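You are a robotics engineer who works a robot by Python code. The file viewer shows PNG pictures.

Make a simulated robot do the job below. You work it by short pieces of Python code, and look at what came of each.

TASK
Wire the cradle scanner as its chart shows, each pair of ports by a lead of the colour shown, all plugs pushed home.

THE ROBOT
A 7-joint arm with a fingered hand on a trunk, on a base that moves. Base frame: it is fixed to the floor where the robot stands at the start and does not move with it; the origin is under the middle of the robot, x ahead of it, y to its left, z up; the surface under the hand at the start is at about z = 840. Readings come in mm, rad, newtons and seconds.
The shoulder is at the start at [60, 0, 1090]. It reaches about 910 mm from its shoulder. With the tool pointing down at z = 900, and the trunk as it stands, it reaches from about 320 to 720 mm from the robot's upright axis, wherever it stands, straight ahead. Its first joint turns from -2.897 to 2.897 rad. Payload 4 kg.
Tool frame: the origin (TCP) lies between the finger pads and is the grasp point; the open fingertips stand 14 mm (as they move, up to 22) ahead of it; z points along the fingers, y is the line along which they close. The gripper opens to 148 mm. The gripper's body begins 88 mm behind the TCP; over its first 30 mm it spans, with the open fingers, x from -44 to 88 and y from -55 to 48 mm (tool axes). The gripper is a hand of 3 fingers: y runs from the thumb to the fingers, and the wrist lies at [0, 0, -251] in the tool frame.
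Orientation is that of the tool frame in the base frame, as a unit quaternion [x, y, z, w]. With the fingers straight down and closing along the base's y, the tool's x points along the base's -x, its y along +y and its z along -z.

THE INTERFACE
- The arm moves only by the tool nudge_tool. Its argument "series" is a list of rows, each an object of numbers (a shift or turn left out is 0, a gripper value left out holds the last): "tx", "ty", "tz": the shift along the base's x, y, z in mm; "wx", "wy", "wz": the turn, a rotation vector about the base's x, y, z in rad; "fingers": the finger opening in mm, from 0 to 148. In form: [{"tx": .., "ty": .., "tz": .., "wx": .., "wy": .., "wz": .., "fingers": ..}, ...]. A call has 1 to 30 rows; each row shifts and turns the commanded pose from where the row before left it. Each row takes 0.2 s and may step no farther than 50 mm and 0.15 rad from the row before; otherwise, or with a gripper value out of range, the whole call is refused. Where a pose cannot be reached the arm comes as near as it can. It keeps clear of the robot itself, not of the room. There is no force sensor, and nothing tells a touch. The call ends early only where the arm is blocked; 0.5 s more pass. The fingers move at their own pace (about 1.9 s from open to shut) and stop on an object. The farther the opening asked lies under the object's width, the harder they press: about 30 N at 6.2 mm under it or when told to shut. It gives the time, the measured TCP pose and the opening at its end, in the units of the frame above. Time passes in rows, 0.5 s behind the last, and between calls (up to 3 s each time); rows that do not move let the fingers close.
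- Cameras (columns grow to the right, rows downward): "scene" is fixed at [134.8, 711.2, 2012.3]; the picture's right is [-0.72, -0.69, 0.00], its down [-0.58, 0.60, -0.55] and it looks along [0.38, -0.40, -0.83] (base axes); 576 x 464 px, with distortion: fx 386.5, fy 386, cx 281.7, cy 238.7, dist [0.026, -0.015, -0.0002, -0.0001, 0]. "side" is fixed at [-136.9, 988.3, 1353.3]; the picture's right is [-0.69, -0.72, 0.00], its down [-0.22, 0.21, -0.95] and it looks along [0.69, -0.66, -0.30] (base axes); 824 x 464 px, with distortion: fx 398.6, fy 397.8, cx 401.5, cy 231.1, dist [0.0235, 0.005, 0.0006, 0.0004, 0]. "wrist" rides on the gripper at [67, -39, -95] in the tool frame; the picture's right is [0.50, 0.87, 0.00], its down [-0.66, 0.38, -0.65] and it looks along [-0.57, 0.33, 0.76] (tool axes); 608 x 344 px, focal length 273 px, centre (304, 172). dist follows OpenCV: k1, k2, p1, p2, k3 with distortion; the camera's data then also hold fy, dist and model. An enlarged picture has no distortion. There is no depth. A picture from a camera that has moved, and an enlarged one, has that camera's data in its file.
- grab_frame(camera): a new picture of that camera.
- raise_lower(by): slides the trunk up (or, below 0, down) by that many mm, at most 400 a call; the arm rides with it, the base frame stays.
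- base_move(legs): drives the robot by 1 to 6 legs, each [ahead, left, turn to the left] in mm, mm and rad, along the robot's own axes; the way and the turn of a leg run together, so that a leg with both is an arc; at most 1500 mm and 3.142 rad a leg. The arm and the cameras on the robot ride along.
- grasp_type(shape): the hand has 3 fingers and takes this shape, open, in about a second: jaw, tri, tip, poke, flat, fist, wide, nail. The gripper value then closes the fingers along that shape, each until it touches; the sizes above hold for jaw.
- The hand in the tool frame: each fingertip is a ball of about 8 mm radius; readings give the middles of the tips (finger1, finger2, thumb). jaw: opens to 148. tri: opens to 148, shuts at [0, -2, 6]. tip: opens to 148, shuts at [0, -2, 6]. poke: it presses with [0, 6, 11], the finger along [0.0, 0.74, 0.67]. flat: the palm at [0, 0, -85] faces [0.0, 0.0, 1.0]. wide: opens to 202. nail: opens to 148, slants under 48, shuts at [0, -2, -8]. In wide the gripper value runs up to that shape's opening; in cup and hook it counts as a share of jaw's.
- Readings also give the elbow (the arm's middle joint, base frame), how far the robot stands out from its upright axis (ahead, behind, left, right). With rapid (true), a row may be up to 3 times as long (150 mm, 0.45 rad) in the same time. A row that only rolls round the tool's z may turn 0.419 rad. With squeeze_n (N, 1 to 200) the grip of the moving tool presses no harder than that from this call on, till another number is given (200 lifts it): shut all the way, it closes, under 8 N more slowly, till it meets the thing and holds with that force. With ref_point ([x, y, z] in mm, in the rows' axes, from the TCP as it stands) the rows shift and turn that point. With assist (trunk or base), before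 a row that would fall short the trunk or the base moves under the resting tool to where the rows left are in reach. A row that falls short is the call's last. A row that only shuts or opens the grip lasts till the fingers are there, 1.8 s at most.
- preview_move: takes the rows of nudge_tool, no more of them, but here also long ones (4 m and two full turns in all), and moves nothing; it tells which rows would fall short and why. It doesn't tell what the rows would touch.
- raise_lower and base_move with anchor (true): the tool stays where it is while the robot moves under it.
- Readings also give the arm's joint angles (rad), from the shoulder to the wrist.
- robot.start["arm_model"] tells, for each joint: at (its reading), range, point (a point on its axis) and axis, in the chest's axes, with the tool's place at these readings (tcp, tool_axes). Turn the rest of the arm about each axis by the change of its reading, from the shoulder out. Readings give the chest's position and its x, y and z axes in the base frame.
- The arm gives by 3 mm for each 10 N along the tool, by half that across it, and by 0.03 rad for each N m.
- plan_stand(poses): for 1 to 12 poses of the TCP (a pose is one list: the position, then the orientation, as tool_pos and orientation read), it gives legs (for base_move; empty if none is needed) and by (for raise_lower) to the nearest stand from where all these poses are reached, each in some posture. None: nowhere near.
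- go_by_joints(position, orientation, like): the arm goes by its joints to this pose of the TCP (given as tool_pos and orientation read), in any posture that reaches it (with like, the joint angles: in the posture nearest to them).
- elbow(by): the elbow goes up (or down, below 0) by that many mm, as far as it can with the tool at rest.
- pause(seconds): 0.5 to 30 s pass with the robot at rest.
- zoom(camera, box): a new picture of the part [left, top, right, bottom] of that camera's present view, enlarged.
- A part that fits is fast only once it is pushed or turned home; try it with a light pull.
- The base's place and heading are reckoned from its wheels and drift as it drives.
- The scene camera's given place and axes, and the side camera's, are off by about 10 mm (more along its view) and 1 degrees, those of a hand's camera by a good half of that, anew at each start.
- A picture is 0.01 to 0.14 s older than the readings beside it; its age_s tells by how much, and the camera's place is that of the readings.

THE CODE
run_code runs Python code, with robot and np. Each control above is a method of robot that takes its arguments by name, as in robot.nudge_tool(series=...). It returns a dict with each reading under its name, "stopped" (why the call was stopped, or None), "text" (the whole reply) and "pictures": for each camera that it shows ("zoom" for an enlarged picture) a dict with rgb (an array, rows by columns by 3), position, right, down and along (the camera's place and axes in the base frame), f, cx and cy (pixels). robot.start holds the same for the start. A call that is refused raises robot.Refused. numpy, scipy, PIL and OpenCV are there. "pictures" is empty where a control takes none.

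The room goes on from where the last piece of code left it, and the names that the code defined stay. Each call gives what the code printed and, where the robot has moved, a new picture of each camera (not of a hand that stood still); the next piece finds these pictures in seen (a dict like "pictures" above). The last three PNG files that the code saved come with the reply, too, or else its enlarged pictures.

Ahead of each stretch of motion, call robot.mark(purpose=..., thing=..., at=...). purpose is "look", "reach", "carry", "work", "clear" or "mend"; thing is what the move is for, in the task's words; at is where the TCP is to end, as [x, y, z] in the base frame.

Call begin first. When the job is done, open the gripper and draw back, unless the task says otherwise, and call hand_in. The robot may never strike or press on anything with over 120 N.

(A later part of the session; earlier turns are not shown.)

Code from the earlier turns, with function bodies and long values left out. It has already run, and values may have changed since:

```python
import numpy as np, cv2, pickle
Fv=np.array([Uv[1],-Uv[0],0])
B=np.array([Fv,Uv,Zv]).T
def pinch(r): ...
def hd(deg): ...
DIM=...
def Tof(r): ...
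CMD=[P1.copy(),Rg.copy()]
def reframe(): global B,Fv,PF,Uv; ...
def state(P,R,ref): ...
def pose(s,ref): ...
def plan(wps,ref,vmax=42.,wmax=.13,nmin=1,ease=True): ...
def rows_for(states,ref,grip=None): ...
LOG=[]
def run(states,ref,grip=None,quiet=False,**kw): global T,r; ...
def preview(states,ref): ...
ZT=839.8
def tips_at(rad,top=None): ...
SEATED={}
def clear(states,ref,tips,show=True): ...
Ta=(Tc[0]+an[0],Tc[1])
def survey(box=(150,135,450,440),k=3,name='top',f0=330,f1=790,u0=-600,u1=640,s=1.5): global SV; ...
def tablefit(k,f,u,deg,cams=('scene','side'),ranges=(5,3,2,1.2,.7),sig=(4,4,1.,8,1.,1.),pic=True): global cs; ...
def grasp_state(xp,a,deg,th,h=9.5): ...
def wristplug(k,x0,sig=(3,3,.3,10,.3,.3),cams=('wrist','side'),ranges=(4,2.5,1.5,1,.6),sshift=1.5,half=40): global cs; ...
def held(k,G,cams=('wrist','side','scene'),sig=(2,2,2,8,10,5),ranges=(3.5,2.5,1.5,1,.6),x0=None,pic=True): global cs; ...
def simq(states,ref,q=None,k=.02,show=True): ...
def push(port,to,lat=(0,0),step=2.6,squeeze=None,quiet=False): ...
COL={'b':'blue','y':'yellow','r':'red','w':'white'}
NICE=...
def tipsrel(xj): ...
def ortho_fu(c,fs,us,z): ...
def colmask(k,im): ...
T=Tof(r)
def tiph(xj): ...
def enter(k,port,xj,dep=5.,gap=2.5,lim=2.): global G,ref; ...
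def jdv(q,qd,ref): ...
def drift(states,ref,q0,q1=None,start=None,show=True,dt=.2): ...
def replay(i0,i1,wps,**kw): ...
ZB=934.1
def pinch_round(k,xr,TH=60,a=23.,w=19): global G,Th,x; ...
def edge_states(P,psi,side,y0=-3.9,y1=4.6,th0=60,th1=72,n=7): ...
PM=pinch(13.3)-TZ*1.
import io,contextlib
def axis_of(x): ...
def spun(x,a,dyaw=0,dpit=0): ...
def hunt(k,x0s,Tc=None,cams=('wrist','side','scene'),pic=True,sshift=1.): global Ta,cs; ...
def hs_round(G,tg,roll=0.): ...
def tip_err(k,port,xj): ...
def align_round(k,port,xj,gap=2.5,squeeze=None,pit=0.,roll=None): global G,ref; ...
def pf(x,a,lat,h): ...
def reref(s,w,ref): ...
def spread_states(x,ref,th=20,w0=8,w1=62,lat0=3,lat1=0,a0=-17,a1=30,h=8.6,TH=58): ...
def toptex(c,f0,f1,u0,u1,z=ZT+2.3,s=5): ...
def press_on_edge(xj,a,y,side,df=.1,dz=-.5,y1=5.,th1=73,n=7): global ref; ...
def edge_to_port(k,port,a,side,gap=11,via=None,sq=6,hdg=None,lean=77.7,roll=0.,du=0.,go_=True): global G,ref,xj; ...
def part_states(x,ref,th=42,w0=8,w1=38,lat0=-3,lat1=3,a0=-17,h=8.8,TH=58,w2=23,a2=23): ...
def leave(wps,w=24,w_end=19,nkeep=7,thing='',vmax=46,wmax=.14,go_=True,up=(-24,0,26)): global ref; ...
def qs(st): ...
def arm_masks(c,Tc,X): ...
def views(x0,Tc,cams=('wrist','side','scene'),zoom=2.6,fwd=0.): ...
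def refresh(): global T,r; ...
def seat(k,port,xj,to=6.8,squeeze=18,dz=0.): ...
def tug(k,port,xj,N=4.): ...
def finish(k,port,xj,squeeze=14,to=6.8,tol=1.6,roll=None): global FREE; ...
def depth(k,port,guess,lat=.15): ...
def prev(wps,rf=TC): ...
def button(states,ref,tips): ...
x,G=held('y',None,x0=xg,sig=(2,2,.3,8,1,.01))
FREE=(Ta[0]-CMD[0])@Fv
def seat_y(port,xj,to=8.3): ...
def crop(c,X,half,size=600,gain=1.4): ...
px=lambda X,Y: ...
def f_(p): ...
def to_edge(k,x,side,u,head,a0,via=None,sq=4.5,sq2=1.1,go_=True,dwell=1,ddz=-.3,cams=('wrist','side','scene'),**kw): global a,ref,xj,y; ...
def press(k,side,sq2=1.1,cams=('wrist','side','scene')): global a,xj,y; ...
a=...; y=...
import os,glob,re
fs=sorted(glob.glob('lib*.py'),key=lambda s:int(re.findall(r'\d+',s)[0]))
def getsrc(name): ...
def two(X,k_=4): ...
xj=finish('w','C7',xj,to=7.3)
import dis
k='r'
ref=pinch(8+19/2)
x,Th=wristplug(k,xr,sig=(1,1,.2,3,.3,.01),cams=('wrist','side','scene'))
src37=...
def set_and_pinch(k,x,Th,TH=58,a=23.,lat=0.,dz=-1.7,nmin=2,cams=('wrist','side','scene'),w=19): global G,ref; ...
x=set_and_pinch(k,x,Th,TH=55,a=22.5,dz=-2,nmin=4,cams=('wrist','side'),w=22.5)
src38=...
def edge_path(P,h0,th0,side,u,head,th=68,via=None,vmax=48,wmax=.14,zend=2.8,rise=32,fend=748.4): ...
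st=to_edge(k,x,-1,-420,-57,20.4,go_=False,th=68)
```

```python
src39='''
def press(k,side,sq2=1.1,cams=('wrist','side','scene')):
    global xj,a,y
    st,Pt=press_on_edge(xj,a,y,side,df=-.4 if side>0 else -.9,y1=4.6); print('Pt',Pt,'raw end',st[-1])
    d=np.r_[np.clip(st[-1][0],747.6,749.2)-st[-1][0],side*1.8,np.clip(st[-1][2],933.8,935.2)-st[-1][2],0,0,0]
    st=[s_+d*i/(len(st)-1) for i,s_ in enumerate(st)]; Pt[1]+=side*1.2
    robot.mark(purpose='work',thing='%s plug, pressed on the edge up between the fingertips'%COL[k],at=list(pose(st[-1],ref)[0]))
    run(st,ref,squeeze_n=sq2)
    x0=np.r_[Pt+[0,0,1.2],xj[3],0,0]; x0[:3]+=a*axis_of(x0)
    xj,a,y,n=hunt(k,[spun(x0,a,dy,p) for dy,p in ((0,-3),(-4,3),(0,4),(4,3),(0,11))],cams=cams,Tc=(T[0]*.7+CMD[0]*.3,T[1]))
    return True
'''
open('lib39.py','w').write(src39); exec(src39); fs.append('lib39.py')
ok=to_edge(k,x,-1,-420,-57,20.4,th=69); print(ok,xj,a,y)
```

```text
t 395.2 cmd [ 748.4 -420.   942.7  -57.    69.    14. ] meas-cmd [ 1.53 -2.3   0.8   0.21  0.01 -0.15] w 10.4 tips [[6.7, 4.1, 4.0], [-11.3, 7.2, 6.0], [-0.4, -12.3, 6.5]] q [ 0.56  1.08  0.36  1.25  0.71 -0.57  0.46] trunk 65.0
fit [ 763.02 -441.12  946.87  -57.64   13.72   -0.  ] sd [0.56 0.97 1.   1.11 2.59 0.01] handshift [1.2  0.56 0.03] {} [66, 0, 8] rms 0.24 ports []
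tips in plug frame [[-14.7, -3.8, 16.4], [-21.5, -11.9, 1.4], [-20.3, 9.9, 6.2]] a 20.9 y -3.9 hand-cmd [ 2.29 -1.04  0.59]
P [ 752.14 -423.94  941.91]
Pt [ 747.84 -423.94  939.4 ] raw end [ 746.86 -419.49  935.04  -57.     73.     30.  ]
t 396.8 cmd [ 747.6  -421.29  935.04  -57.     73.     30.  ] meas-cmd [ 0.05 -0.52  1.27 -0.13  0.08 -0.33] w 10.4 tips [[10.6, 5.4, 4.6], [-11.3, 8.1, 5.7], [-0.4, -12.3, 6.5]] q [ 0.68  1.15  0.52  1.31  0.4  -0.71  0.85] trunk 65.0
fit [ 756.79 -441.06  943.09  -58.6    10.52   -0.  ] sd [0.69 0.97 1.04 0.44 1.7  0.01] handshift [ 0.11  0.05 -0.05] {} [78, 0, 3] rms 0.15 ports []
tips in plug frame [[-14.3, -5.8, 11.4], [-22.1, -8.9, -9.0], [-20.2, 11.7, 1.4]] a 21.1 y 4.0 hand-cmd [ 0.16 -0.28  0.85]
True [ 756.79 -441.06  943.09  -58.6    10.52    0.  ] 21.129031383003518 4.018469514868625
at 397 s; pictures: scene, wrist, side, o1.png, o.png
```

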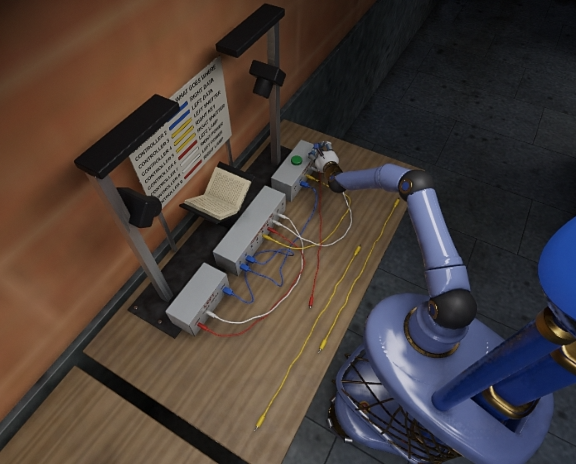

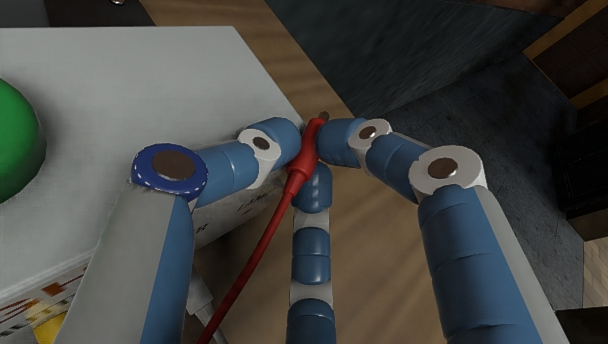

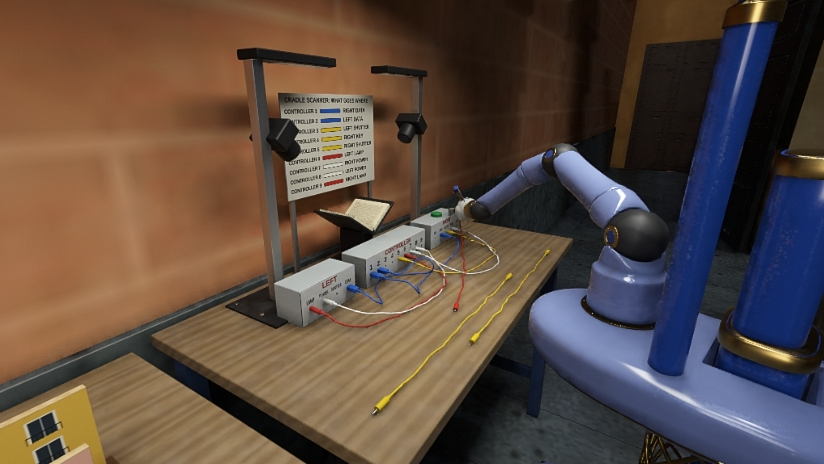

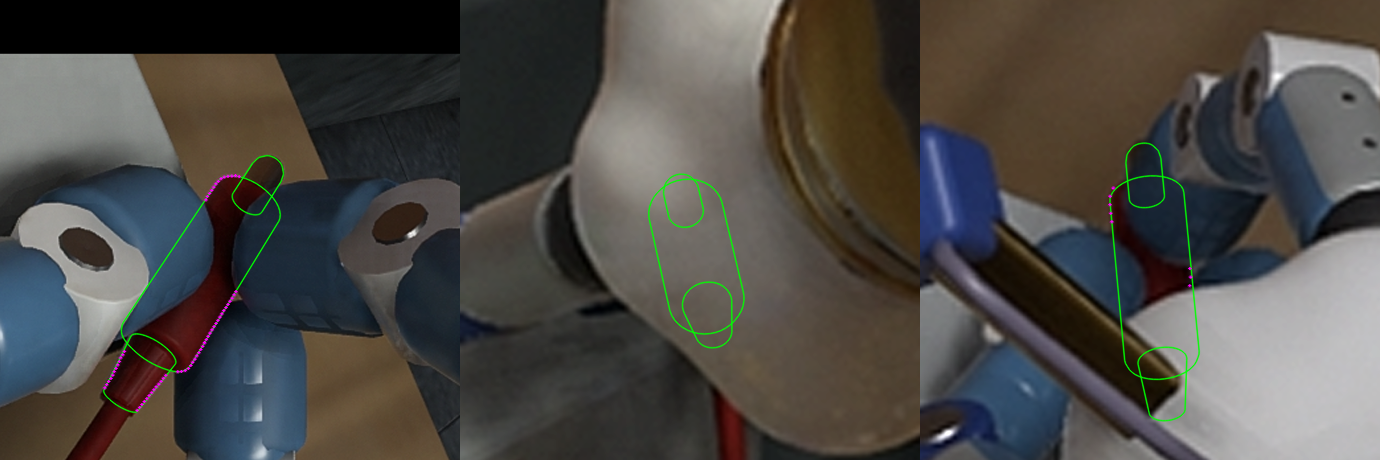

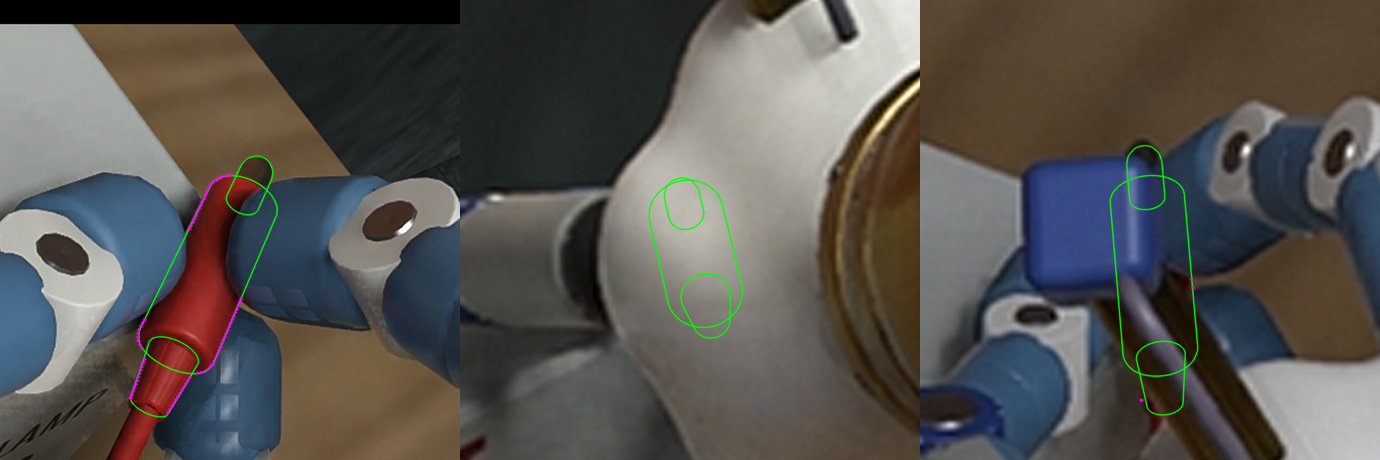

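```python
port='RLAMP'
via=[np.r_[712,-424,ZB+13,-36,77,5],np.r_[698,-420,896,-8,76,0]]
st=edge_to_port('r',port,21.5,-1,hdg=0,sq=8,lean=75,via=via,go_=False)
print(np.array(st)); qs(st); clear(st[6:],ref,tips_at(9.5)); button(st,ref,tips_at(10))
```

```text
[[ 745.99 -424.65  940.94  -57.     73.     30.  ]
 [ 745.69 -424.65  941.34  -57.     73.     30.  ]
 [ 745.19 -424.65  943.53  -57.     74.     30.  ]
 [ 744.79 -424.06  945.07  -57.     74.54   28.26]
 [ 743.13 -422.72  948.63  -57.     75.86   24.03]
 [ 738.64 -421.66  951.53  -56.98   77.     17.63]
 [ 730.88 -422.29  950.95  -53.08   77.     12.62]
 [ 723.5  -423.08  949.96  -47.45   77.      9.36]
 [ 716.89 -423.73  948.66  -41.45   77.      6.82]
 [ 711.44 -423.99  946.77  -35.26   77.      4.78]
 [ 706.99 -423.64  939.77  -28.96   76.91    3.12]
 [ 703.08 -422.88  928.08  -22.6    76.72    1.73]
 [ 699.94 -421.8   914.05  -16.18   76.46    0.65]
 [ 698.11 -420.42  899.55   -9.71   76.11    0.04]
 [ 700.25 -418.66  888.41   -4.3    75.64    0.  ]
 [ 705.16 -416.98  881.46   -1.07   75.17    0.  ]
 [ 707.1  -416.35  879.08   -0.     75.      0.  ]]
[[-57.    73.     0.69   1.15   0.52   1.32   0.38  -0.71   0.86   0.  ]
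 [-57.    74.     0.68   1.15   0.52   1.32   0.38  -0.73   0.87   0.  ]
 [-57.    75.86   0.64   1.13   0.48   1.33   0.43  -0.77   0.78   0.  ]
 [-53.08  77.     0.63   1.09   0.41   1.39   0.39  -0.77   0.67   0.  ]
 [-41.45  77.     0.76   1.06   0.43   1.47   0.01  -0.68   0.78   0.  ]
 [-28.96  76.91   0.92   1.11   0.52   1.46  -0.47  -0.59   0.94   0.  ]
 [-16.18  76.46   1.07   1.26   0.68   1.33  -1.13  -0.48   1.24   0.  ]
 [ -4.3   75.64   1.04   1.36   0.6    1.09  -1.74  -0.61   1.77   0.  ]
 [ -0.    75.     0.97   1.4    0.52   0.95  -1.85  -0.71   1.93   0.  ]]
 [ -0.    75.     0.97   1.4    0.52   0.95  -1.85  -0.71   1.93   0.  ]]
clearance {'box2': (7.6, 'fing2', 0), 'table': (17.0, 'fing2', 10)}
button (21.1, 'fing2', 4)
at 397 s; pictures: none, as the robot has not moved
```

```python
print(getsrc('preview')); print(getsrc('simq'))
for hd_,ln_ in ((0,75),(5,75),(-5,75),(0,70),(0,82),(8,82)):
    st2=st+[np.r_[715,-416.4,879.1,hd_,ln_,0],np.r_[726,-416.4,879.1,hd_,ln_,0],np.r_[738,-416.4,879.1,hd_,ln_,0]]
    with contextlib.redirect_stdout(io.StringIO()) as o: simq(st2,ref,k=0)
    print(o.getvalue().splitlines()[-1])
rows_,_=rows_for(st+[np.r_[722,-416.4,879.1,0,75,0],np.r_[738,-416.4,879.1,0,75,0]],ref,None)
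print(robot.preview_move(series=rows_)['text'])
```

```text
('lib7.py', "def preview(states,ref):\n    p=robot.preview_move(series=rows_for(states,ref)[0]); print(len(states),'rows;',p['text'][:400])\n")
None
 [  0.    75.     0.88   1.46   0.49   0.79  -1.89  -0.72   2.04   0.  ]]
 [  5.    75.     0.83   1.55   0.42   0.55  -1.99  -0.88   2.21   0.  ]]
 [ -5.    75.     0.93   1.42   0.58   0.94  -1.77  -0.58   1.86   0.  ]]
 [  0.    70.     0.85   1.41   0.42   0.79  -1.94  -0.69   2.16   0.  ]]
 [  0.    82.     0.91   1.54   0.57   0.74  -1.83  -0.78   1.92   0.  ]]
 [  8.    82.     0.8    1.68   0.43   0.33  -1.96  -1.03   2.22  10.9 ]]
every row is in reach
fingertips at the last pose, as now bent (base frame): [[821.0, -230.0, 890.0], [820.0, -242.0, 874.0], [814.0, -219.0, 873.0]]
at 397 s; pictures: scene, wrist, side
```

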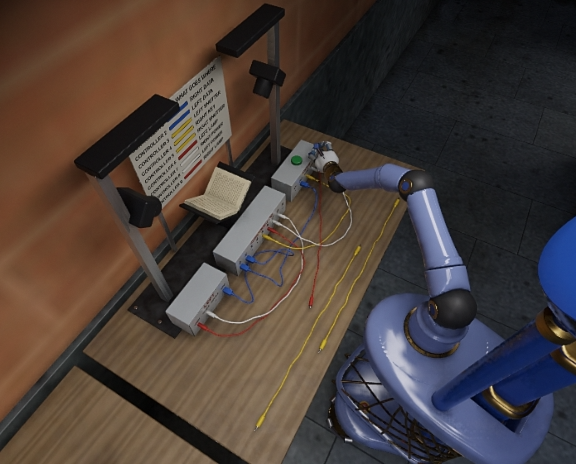

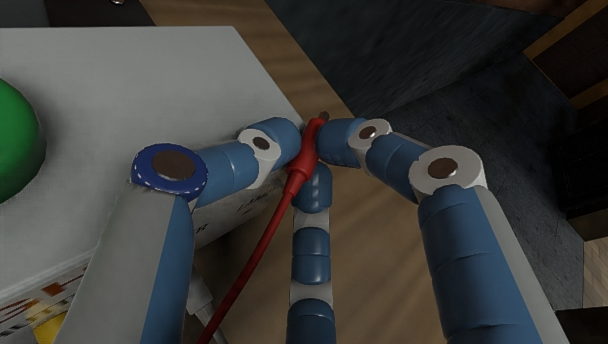

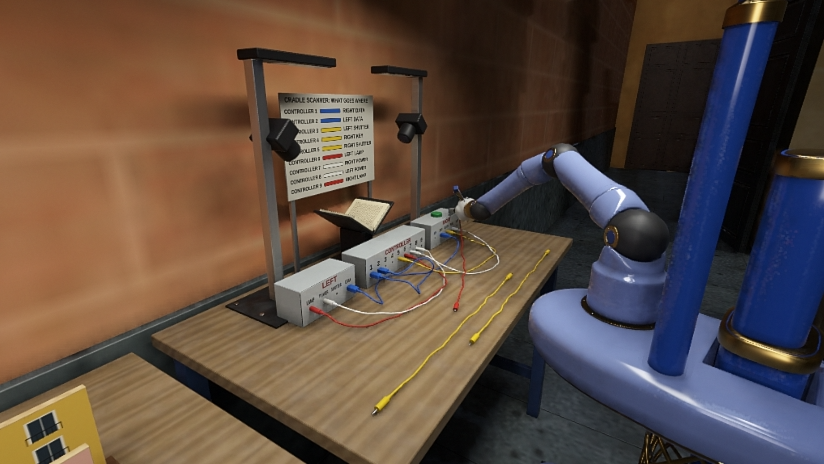

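```python
xj=edge_to_port('r',port,21.5,-1,hdg=-1,sq=8,lean=73,via=via)
print(xj, tip_err('r',port,xj))
```

```text
t 400.6 cmd [ 707.1  -416.35  879.08   -1.     73.      0.  ] meas-cmd [ 0.22 -0.04  0.17  0.13  0.17 -0.16] w 9.8 tips [[7.5, 5.0, 4.1], [-10.6, 7.1, 5.9], [-0.1, -12.2, 4.2]] q [ 0.96  1.37  0.5   0.98 -1.84 -0.68  1.94] trunk 65.0
fit [ 726.68 -416.83  878.25    0.18    2.85   -0.  ] sd [0.32 0.42 0.31 0.66 0.58 0.01] handshift [ 0.57 -0.11  0.11] {} [73, 25, 37] rms 0.25 ports []
tips in plug frame [[-16.6, -0.2, 10.7], [-20.1, -11.0, -3.6], [-21.5, 11.0, -3.6]] a 20.8 y 3.6 hand-cmd [ 0.68 -0.14  0.19]
anchor [0.47 0.78 0.04] sd [0.29 0.15 0.13] corr 0.90 3005
fit [ 726.49 -416.22  878.45    0.02    2.68   -0.  ] sd [0.3  0.38 0.27 0.56 0.52 0.01] handshift [ 0.08 -0.33  0.33] {} [73, 24, 36] rms 0.28 ports []
front-port [-22.61   0.13  -0.63] tip-port [-13.12   0.13  -0.18] hand-cmd [0.55 0.46 0.37]
tips in plug frame [[-16.6, -0.2, 10.7], [-20.0, -11.1, -3.7], [-21.4, 10.9, -3.7]]
[ 726.49 -416.22  878.45    0.02    2.68   -0.  ] [-13.12   0.13  -0.18]
at 401 s; pictures: scene, wrist, side, o.png
```

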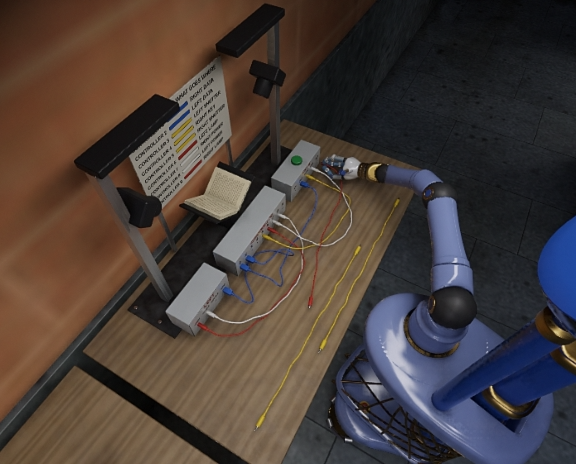

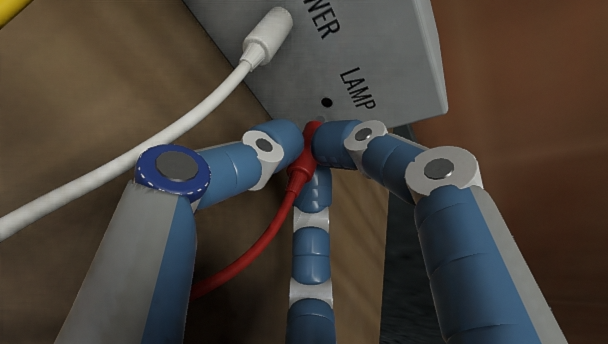

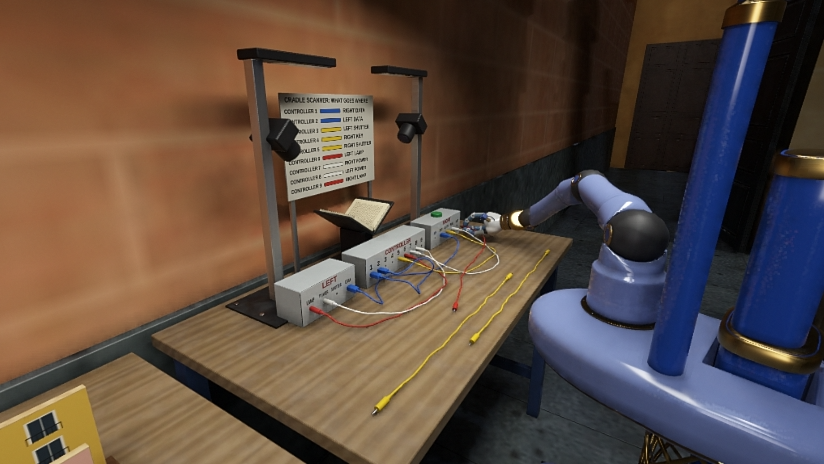

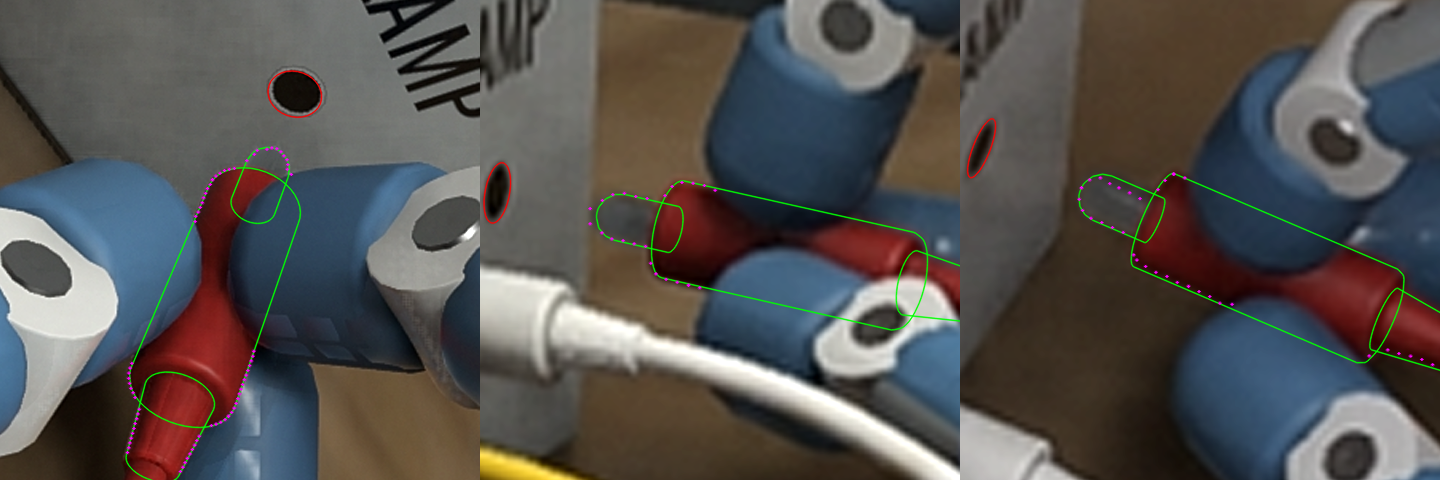

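```python
xj=finish('r',port,xj,to=7.3); print(xj-np.r_[PF[port],0,0,0])
```

```text
t 402.0 cmd [ 737.1  -416.35  879.08   -1.02   70.32    0.  ] meas-cmd [ 2.17 -1.02  0.49  0.12 -0.03 -0.13] w 9.3 tips [[7.5, 5.0, 4.1], [-9.5, 7.1, 5.3], [-0.1, -12.2, 4.2]] q [ 0.9   1.36  0.44  0.92 -1.88 -0.67  2.05] trunk 65.0
anchor [ 2.83 -0.36 -0.41] sd [0.31 0.18 0.16] corr 0.88 2116
fit [ 738.65 -417.18  878.45   -0.6    -1.4     0.  ] sd [0.41 0.4  0.31 0.56 0.51 0.01] handshift [-0.19 -0.31  0.3 ] {} [72, 22, 31] rms 0.32 ports []
front-port [-10.45  -0.83  -0.63] tip-port [-0.95 -0.93 -0.86] hand-cmd [ 2.64 -0.67 -0.11]
tips in plug frame [[-16.3, -0.7, 10.4], [-19.5, -11.1, -2.9], [-20.9, 10.4, -4.0]]
look first [-0.95 -0.93 -0.86]
[-10.45  -0.83  -0.63  -0.6   -1.4    0.  ]
at 402 s; pictures: scene, wrist, side, o1.png
```

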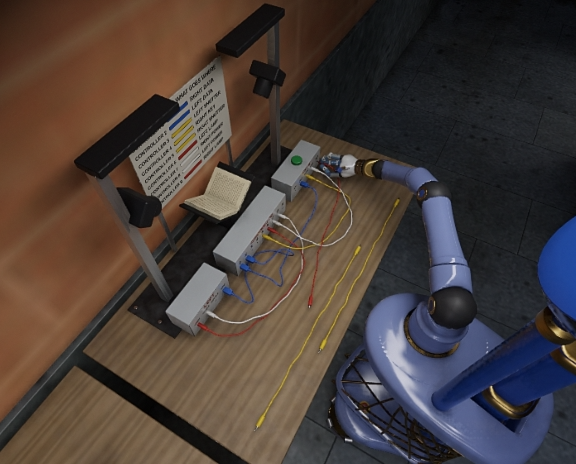

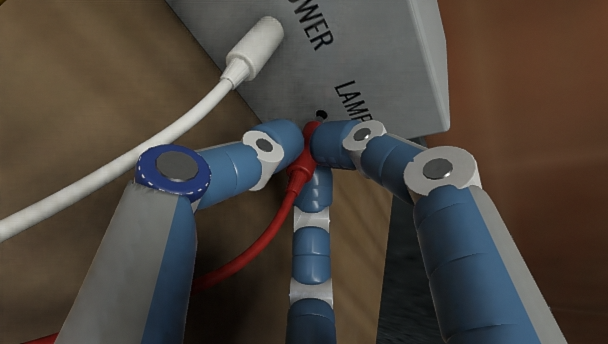

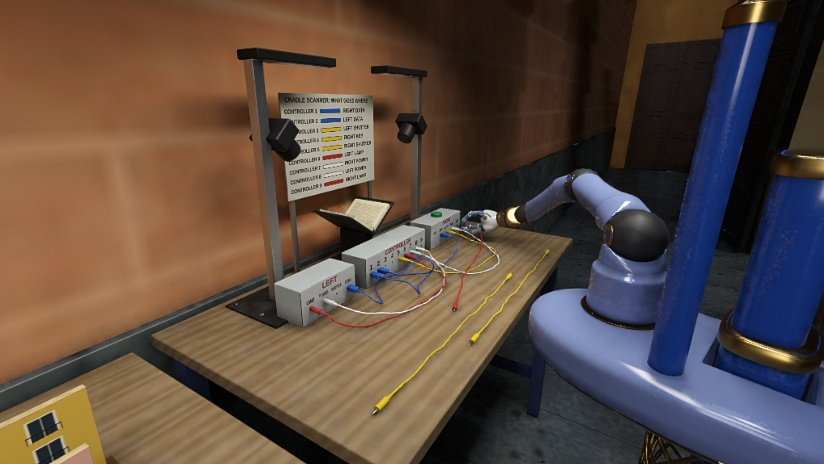

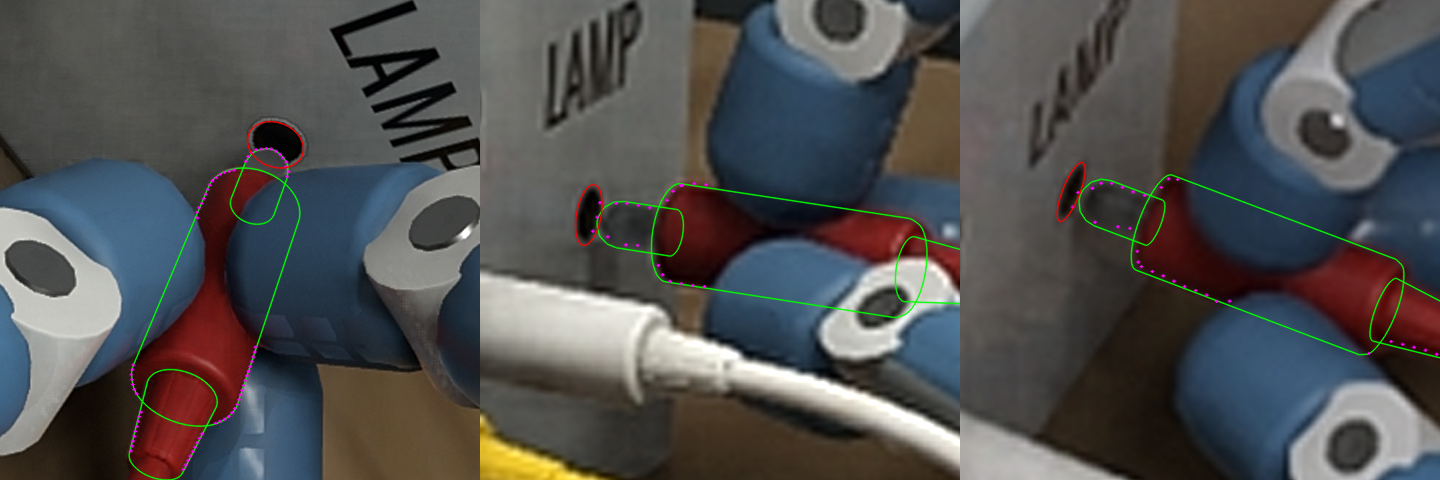

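```python
for f_ in fs:
    t_=open(f_).read()
    if 'def push' in t_: print(f_, t_[t_.index('def push'):][:900])
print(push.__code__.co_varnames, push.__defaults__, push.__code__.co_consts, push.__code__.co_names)
dis.dis(push) if False else None
```

```text
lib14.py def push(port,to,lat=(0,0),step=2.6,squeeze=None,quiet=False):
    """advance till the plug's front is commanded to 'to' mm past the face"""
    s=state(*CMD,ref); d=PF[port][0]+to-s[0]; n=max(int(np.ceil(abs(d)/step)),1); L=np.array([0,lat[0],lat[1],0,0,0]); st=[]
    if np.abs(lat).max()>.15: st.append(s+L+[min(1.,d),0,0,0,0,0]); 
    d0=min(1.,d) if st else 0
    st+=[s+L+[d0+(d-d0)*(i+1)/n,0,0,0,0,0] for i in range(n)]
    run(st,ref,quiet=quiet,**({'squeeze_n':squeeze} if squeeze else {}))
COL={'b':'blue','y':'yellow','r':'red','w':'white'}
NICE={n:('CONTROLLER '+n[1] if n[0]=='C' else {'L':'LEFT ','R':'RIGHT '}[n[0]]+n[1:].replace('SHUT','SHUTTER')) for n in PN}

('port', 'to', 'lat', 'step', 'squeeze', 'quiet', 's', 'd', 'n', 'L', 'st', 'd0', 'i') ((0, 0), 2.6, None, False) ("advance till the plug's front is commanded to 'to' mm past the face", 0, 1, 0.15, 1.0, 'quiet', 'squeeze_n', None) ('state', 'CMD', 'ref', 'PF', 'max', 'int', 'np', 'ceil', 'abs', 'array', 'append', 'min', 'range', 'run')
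at 402 s; pictures: none, as the robot has not moved
```

```python
src40='''
def push(port,to,lat=(0,0),step=2.6,squeeze=None,quiet=False,d0=1.):
    """advance till the plug's front is commanded to 'to' mm past the face"""
    s=state(*CMD,ref); d=PF[port][0]+to-s[0]; n=max(int(np.ceil(abs(d)/step)),1); L=np.array([0,lat[0],lat[1],0,0,0]); st=[]
    if np.abs(lat).max()>.15:
        if d0<.5: st.append(s+L)
        st.append(s+L+[min(max(d0,.6),d),0,0,0,0,0])
    d0=st[-1][0]-s[0] if st else 0
    st+=[s+L+[d0+(d-d0)*(i+1)/n,0,0,0,0,0] for i in range(n)]
    run(st,ref,quiet=quiet,**({'squeeze_n':squeeze} if squeeze else {}))
def seat(k,port,xj,to=6.8,squeeze=18,dz=0.):
    e=tip_err(k,port,xj); lat=-(e[1:]*.65+(xj[:3]-PF[port])[1:]*.35)+[0,dz]
    robot.mark(purpose='work',thing='%s plug into %s'%(COL[k],NICE[port]),at=list(CMD[0]+Fv*(to-e[0]+DIM[k]['Lp'])))
    push(port,to,lat=lat,squeeze=squeeze,step=2.8,d0=min(1.,-e[0]-1.))
    x_=depth(k,port,.5); tipsrel(x_); return x_
def finish(k,port,xj,squeeze=14,to=7.3,tol=1.6,roll=None):
    global FREE
    xj=align_round(k,port,xj,squeeze=squeeze,roll=roll,gap=3.); FREE=(Ta[0]-CMD[0])@Fv; e=tip_err(k,port,xj); os.replace('o.png','o1.png')
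    if np.abs(e[1:]).max()>tol or np.abs(xj[3:5]).max()>3.5 or e[0]>-.5: print('look first',e); return xj
    xj=seat(k,port,xj,to=to+.4*FREE); os.replace('o.png','o2.png')
    if xj[0]-PF[port][0]>-.4: xj=tug(k,port,xj)
    return xj
'''
open('lib40.py','w').write(src40); exec(src40); fs.append('lib40.py')
xj=seat(k,port,xj,to=8.2); os.replace('o.png','o2.png')
if xj[0]-PF[port][0]>-.4: xj=tug(k,port,xj)
```

```text
t 404.2 cmd [ 757.3  -416.29  879.23   -1.02   70.32    0.  ] meas-cmd [-3.95 -3.32  1.61  0.12 -0.03 -0.13] w 10.6 tips [[7.0, 3.2, 3.3], [-8.4, 5.7, 5.6], [-0.1, -12.2, 4.2]] q [ 0.86  1.38  0.41  0.84 -1.89 -0.68  2.11] trunk 65.0
anchor [ 1.16 -2.    0.92] sd [0.49 0.29 0.28] corr 0.91 942
fit [ 749.41 -416.39  879.12    0.85   -4.15    0.  ] sd [0.42 0.14 0.14 0.9  1.02 0.01] handshift [-0.31 -0.14  0.02] {} [55, 10, 17] rms 0.32 ports []
front-port [ 0.31 -0.04  0.04] tip-port [ 9.78  0.1  -0.65] hand-cmd [-3.11 -2.14  0.94]
tips in plug frame [[-15.9, -0.4, 9.9], [-17.2, -10.2, -2.4], [-18.4, 9.5, -3.7]]
t 404.9 cmd [ 749.45 -416.29  879.23   -1.02   70.32    0.  ] meas-cmd [ 2.82 -0.95  1.37  0.25  0.1  -0.21] w 10.7 tips [[8.3, 3.5, 3.9], [-9.3, 6.5, 5.5], [-0.5, -11.1, 5.6]] q [ 0.87  1.38  0.42  0.87 -1.88 -0.68  2.09] trunk 65.0
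anchor [ 1.36 -1.22  0.48] sd [0.41 0.24 0.24] corr 0.92 878
fit [ 749.53 -416.39  879.14   -0.09   -3.5    -0.  ] sd [0.42 0.14 0.14 0.87 0.96 0.01] handshift [-0.29 -0.18 -0.01] {} [56, 9, 18] rms 0.31 ports []
front-port [ 0.43 -0.04  0.06] tip-port [ 9.91 -0.06 -0.52] hand-cmd [ 3.88 -1.4   0.48]
tips in plug frame [[-15.8, 0.5, 10.6], [-18.2, -10.9, -3.0], [-18.2, 8.8, -4.3]]
pull N 4.1
at 405 s; pictures: scene, wrist, side, o2.png, o.png
```

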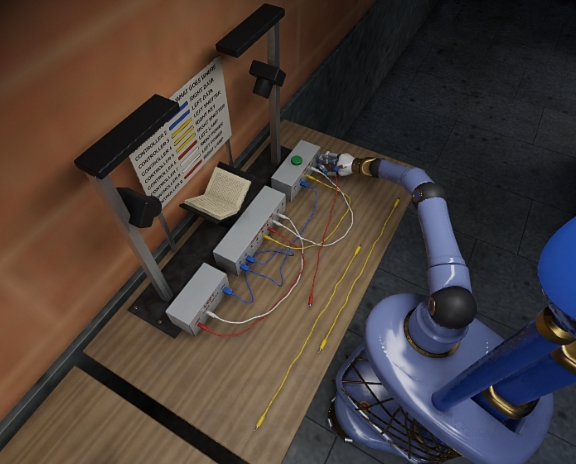

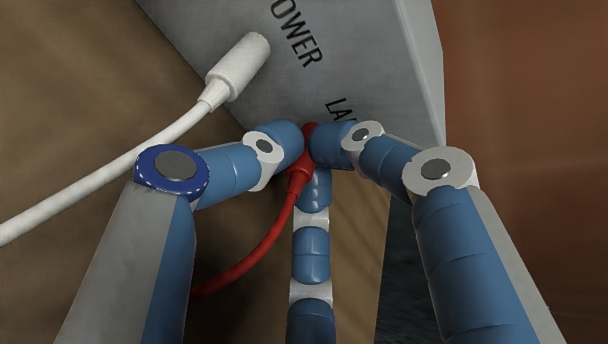

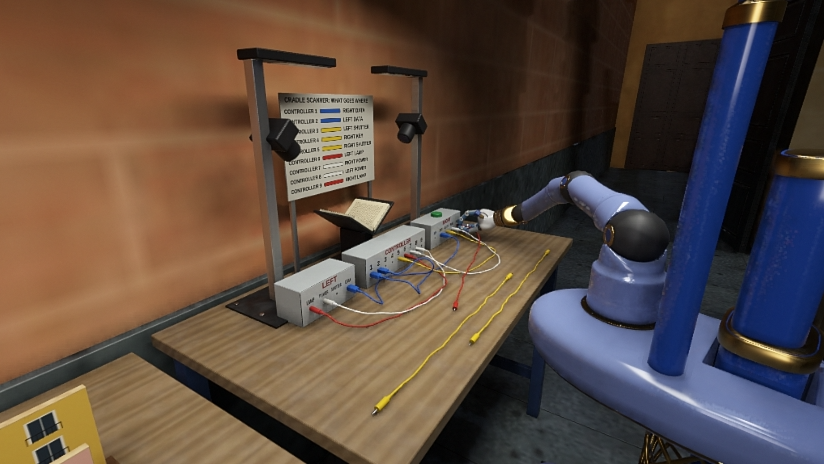

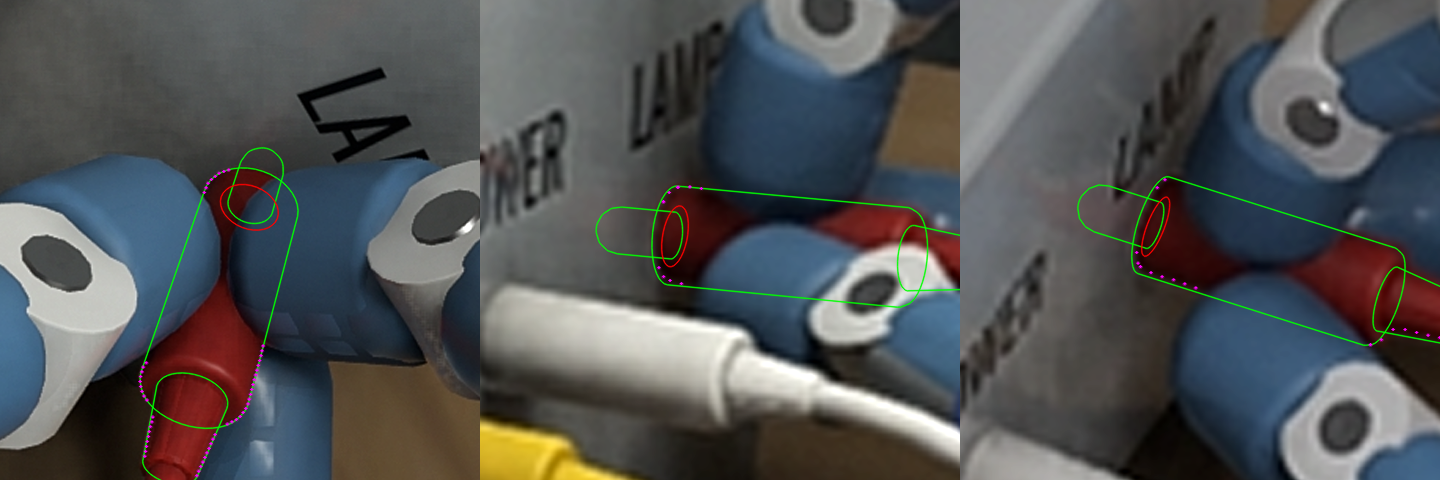

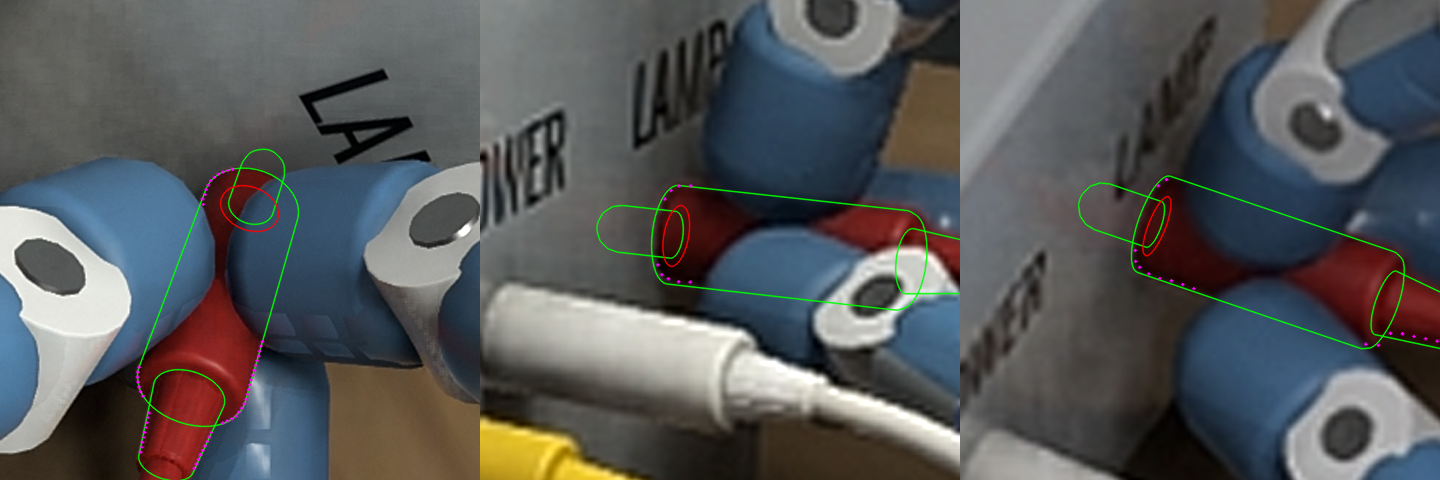

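```python
SEATED['RLAMP']='r'
survey()
```

```text
at 405 s; pictures: top.png
```

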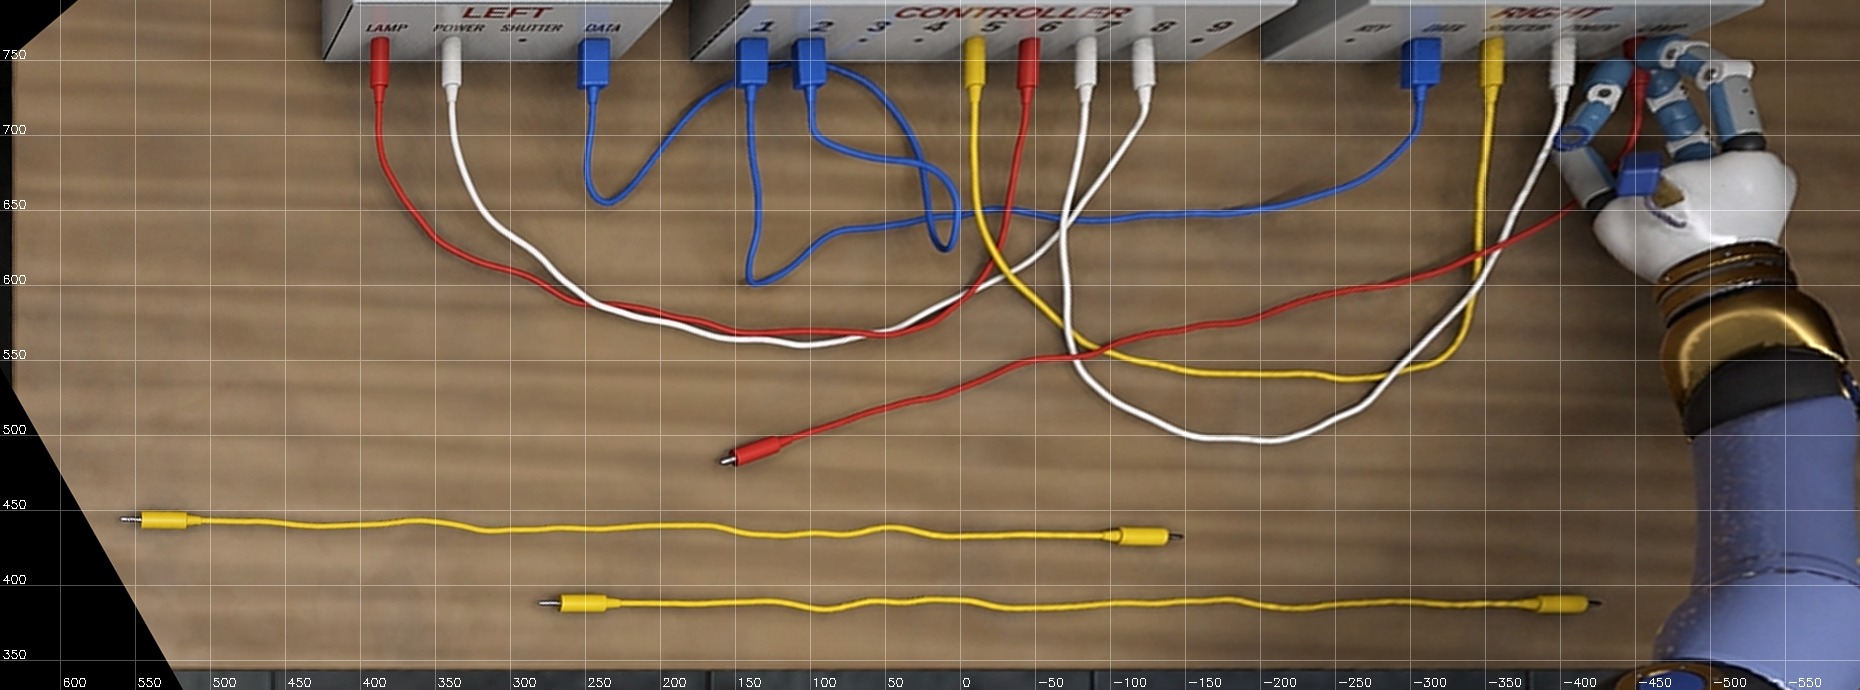

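```python
k='r'; xr=tablefit('r',485,150,108); xr[2]=ZT+5.8; xr[4:]=0; print(xr)
TH=54
gs=grasp_state(xr,22.5,xr[3],TH,7.4); print(gs)
ref=pinch(8+19/2); s=state(*CMD,ref); print(s)
wps=[np.r_[s[0]-55,s[1]+14,s[2]+52,s[3]+5,67,0],np.r_[585,-150,950,52,60,0],gs+[8,-16,38,-6,2,0],gs+[0,0,13,0,0,0]]
st=leave(wps,thing='red plug',w=24,w_end=20,go_=False,up=(-22,-1,14),vmax=48,wmax=.145)
print(len(st)); print(np.array(st)); qs(st); clear(st[2:],ref,tips_at(24))
```

```text
fit [484.32 151.59 845.3  108.97   0.03   0.06] sd [0.17 0.37 0.32 0.31 0.63 1.  ] handshift [0. 0. 0.] {} [77, 60] rms 0.18 ports []
[484.32 151.59 845.6  108.97   0.     0.  ]
[491.63 130.31 847.2  108.97  54.     0.  ]
[ 726.56 -415.54  872.81   -1.02   70.32    0.  ]
20
[[ 726.48 -415.54  872.58   -1.02   70.32    0.  ]
 [ 726.48 -415.54  872.58   -1.02   70.32    0.  ]
 [ 715.26 -416.42  878.78   -1.02   68.37    0.  ]
 [ 693.08 -414.36  899.46   -0.25   67.18    0.  ]
 [ 665.7  -395.84  927.59    5.52   66.86    0.  ]
 [ 646.26 -359.63  936.17   13.23   65.79    0.  ]
 [ 632.41 -319.19  941.42   20.92   64.56    0.  ]
 [ 620.49 -277.32  945.11   28.6    63.3     0.  ]
 [ 609.25 -234.98  947.7    36.28   62.09    0.  ]
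 [ 597.89 -192.79  949.35   43.98   60.97    0.  ]
 [ 585.5  -151.52  950.     51.71   60.03    0.  ]
 [ 572.02 -109.9   948.01   59.46   59.35    0.  ]
 [ 558.72  -67.31  942.69   67.11   58.83    0.  ]
 [ 545.71  -25.01  934.94   74.64   58.4     0.  ]
 [ 532.8    16.83  924.98   82.21   57.97    0.  ]
 [ 519.9    57.67  912.6    89.94   57.46    0.  ]
 [ 507.49   94.42  897.59   97.69   56.75    0.  ]
 [ 498.05  117.74  881.91  104.1    55.76    0.  ]
 [ 493.12  127.86  866.34  107.77   54.51    0.  ]
 [ 491.63  130.31  860.2   108.97   54.      0.  ]]
[[ -1.02  70.32   0.88   1.37   0.43   0.89  -1.87  -0.67   2.07   0.  ]
 [ -1.02  68.37   0.89   1.32   0.41   0.95  -1.89  -0.66   2.09   0.  ]
 [  5.52  66.86   0.98   1.13   0.38   1.15  -1.96  -0.79   2.11   0.  ]
 [ 20.92  64.56   1.     1.02   0.37   1.3   -2.1   -0.97   2.07   0.  ]
 [ 36.28  62.09   0.97   0.93   0.37   1.44  -2.22  -1.1    2.01   0.  ]
 [ 51.71  60.03   0.92   0.86   0.39   1.55  -2.34  -1.18   1.95   0.  ]
 [ 67.11  58.83   0.85   0.81   0.42   1.68  -2.44  -1.21   1.86   0.  ]
 [ 82.21  57.97   0.74   0.8    0.47   1.78  -2.54  -1.19   1.79   0.  ]
 [ 97.69  56.75   0.6    0.84   0.5    1.84  -2.64  -1.15   1.75   0.  ]
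 [107.77  54.51   0.48   0.9    0.5    1.83  -2.73  -1.11   1.73   0.  ]
 [108.97  54.     0.47   0.91   0.49   1.82  -2.75  -1.11   1.73   0.  ]]
clearance {'box2': (13.7, 'tip0', 0), 'RPOWER': (12.3, 'tip2', 0), 'RLAMP': (7.9, 'tip2', 0), 'table': (10.0, 'tip1', 17)}
at 405 s; pictures: o.png
```

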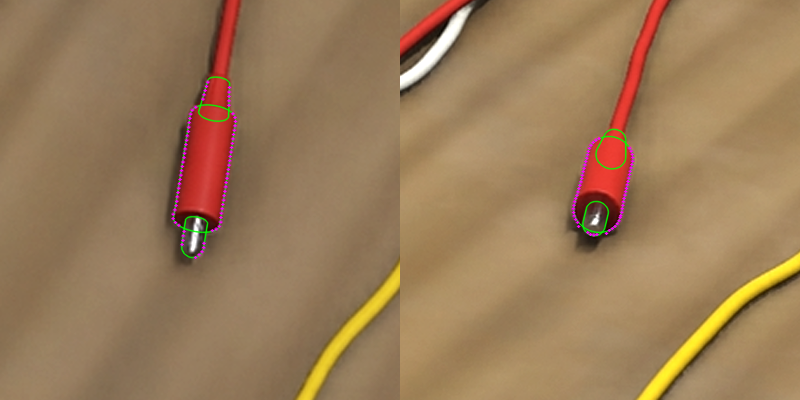

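```python
preview(st,ref)
st=leave(wps,thing='red plug',w=20,w_end=20,up=(-22,-1,14),vmax=48,wmax=.145)
x,Th=wristplug(k,xr,sig=(1,1,.2,3,.3,.01),cams=('wrist','side','scene')); print(x, B.T@(Th[0]-CMD[0]))
```

```text
20 rows; every row is in reach
fingertips at the last pose, as now bent (base frame): [[444.0, 250.0, 876.0], [457.0, 250.0, 865.0], [440.0, 238.0, 864.0]]
t 409.9 cmd [491.63 130.31 860.2  108.97  54.     0.  ] meas-cmd [ 1.47 -1.19  0.19  0.18  0.02 -0.  ] w 21.5 tips [[16.1, 8.6, 6.7], [-15.5, 8.9, 5.4], [0.1, -18.2, 5.6]] q [ 0.31  0.86  0.29  1.81 -2.59 -1.18  1.6 ] trunk 65.0
fit [484.49 151.56 845.51 109.03   0.06   0.  ] sd [0.13 0.28 0.17 0.24 0.27 0.01] handshift [0.17 0.9  0.54] {} [97, 60, 30] rms 0.25 ports []
hand-cmd [0.91 0.3  0.64] tips in plug frame [[-5.8, -0.1, 37.0], [-22.8, -16.2, 15.7], [-22.8, 15.0, 15.6]]
[484.49 151.56 845.51 109.03   0.06   0.  ] [0.91 0.3  0.64]
at 410 s; pictures: scene, wrist, side, o.png
```

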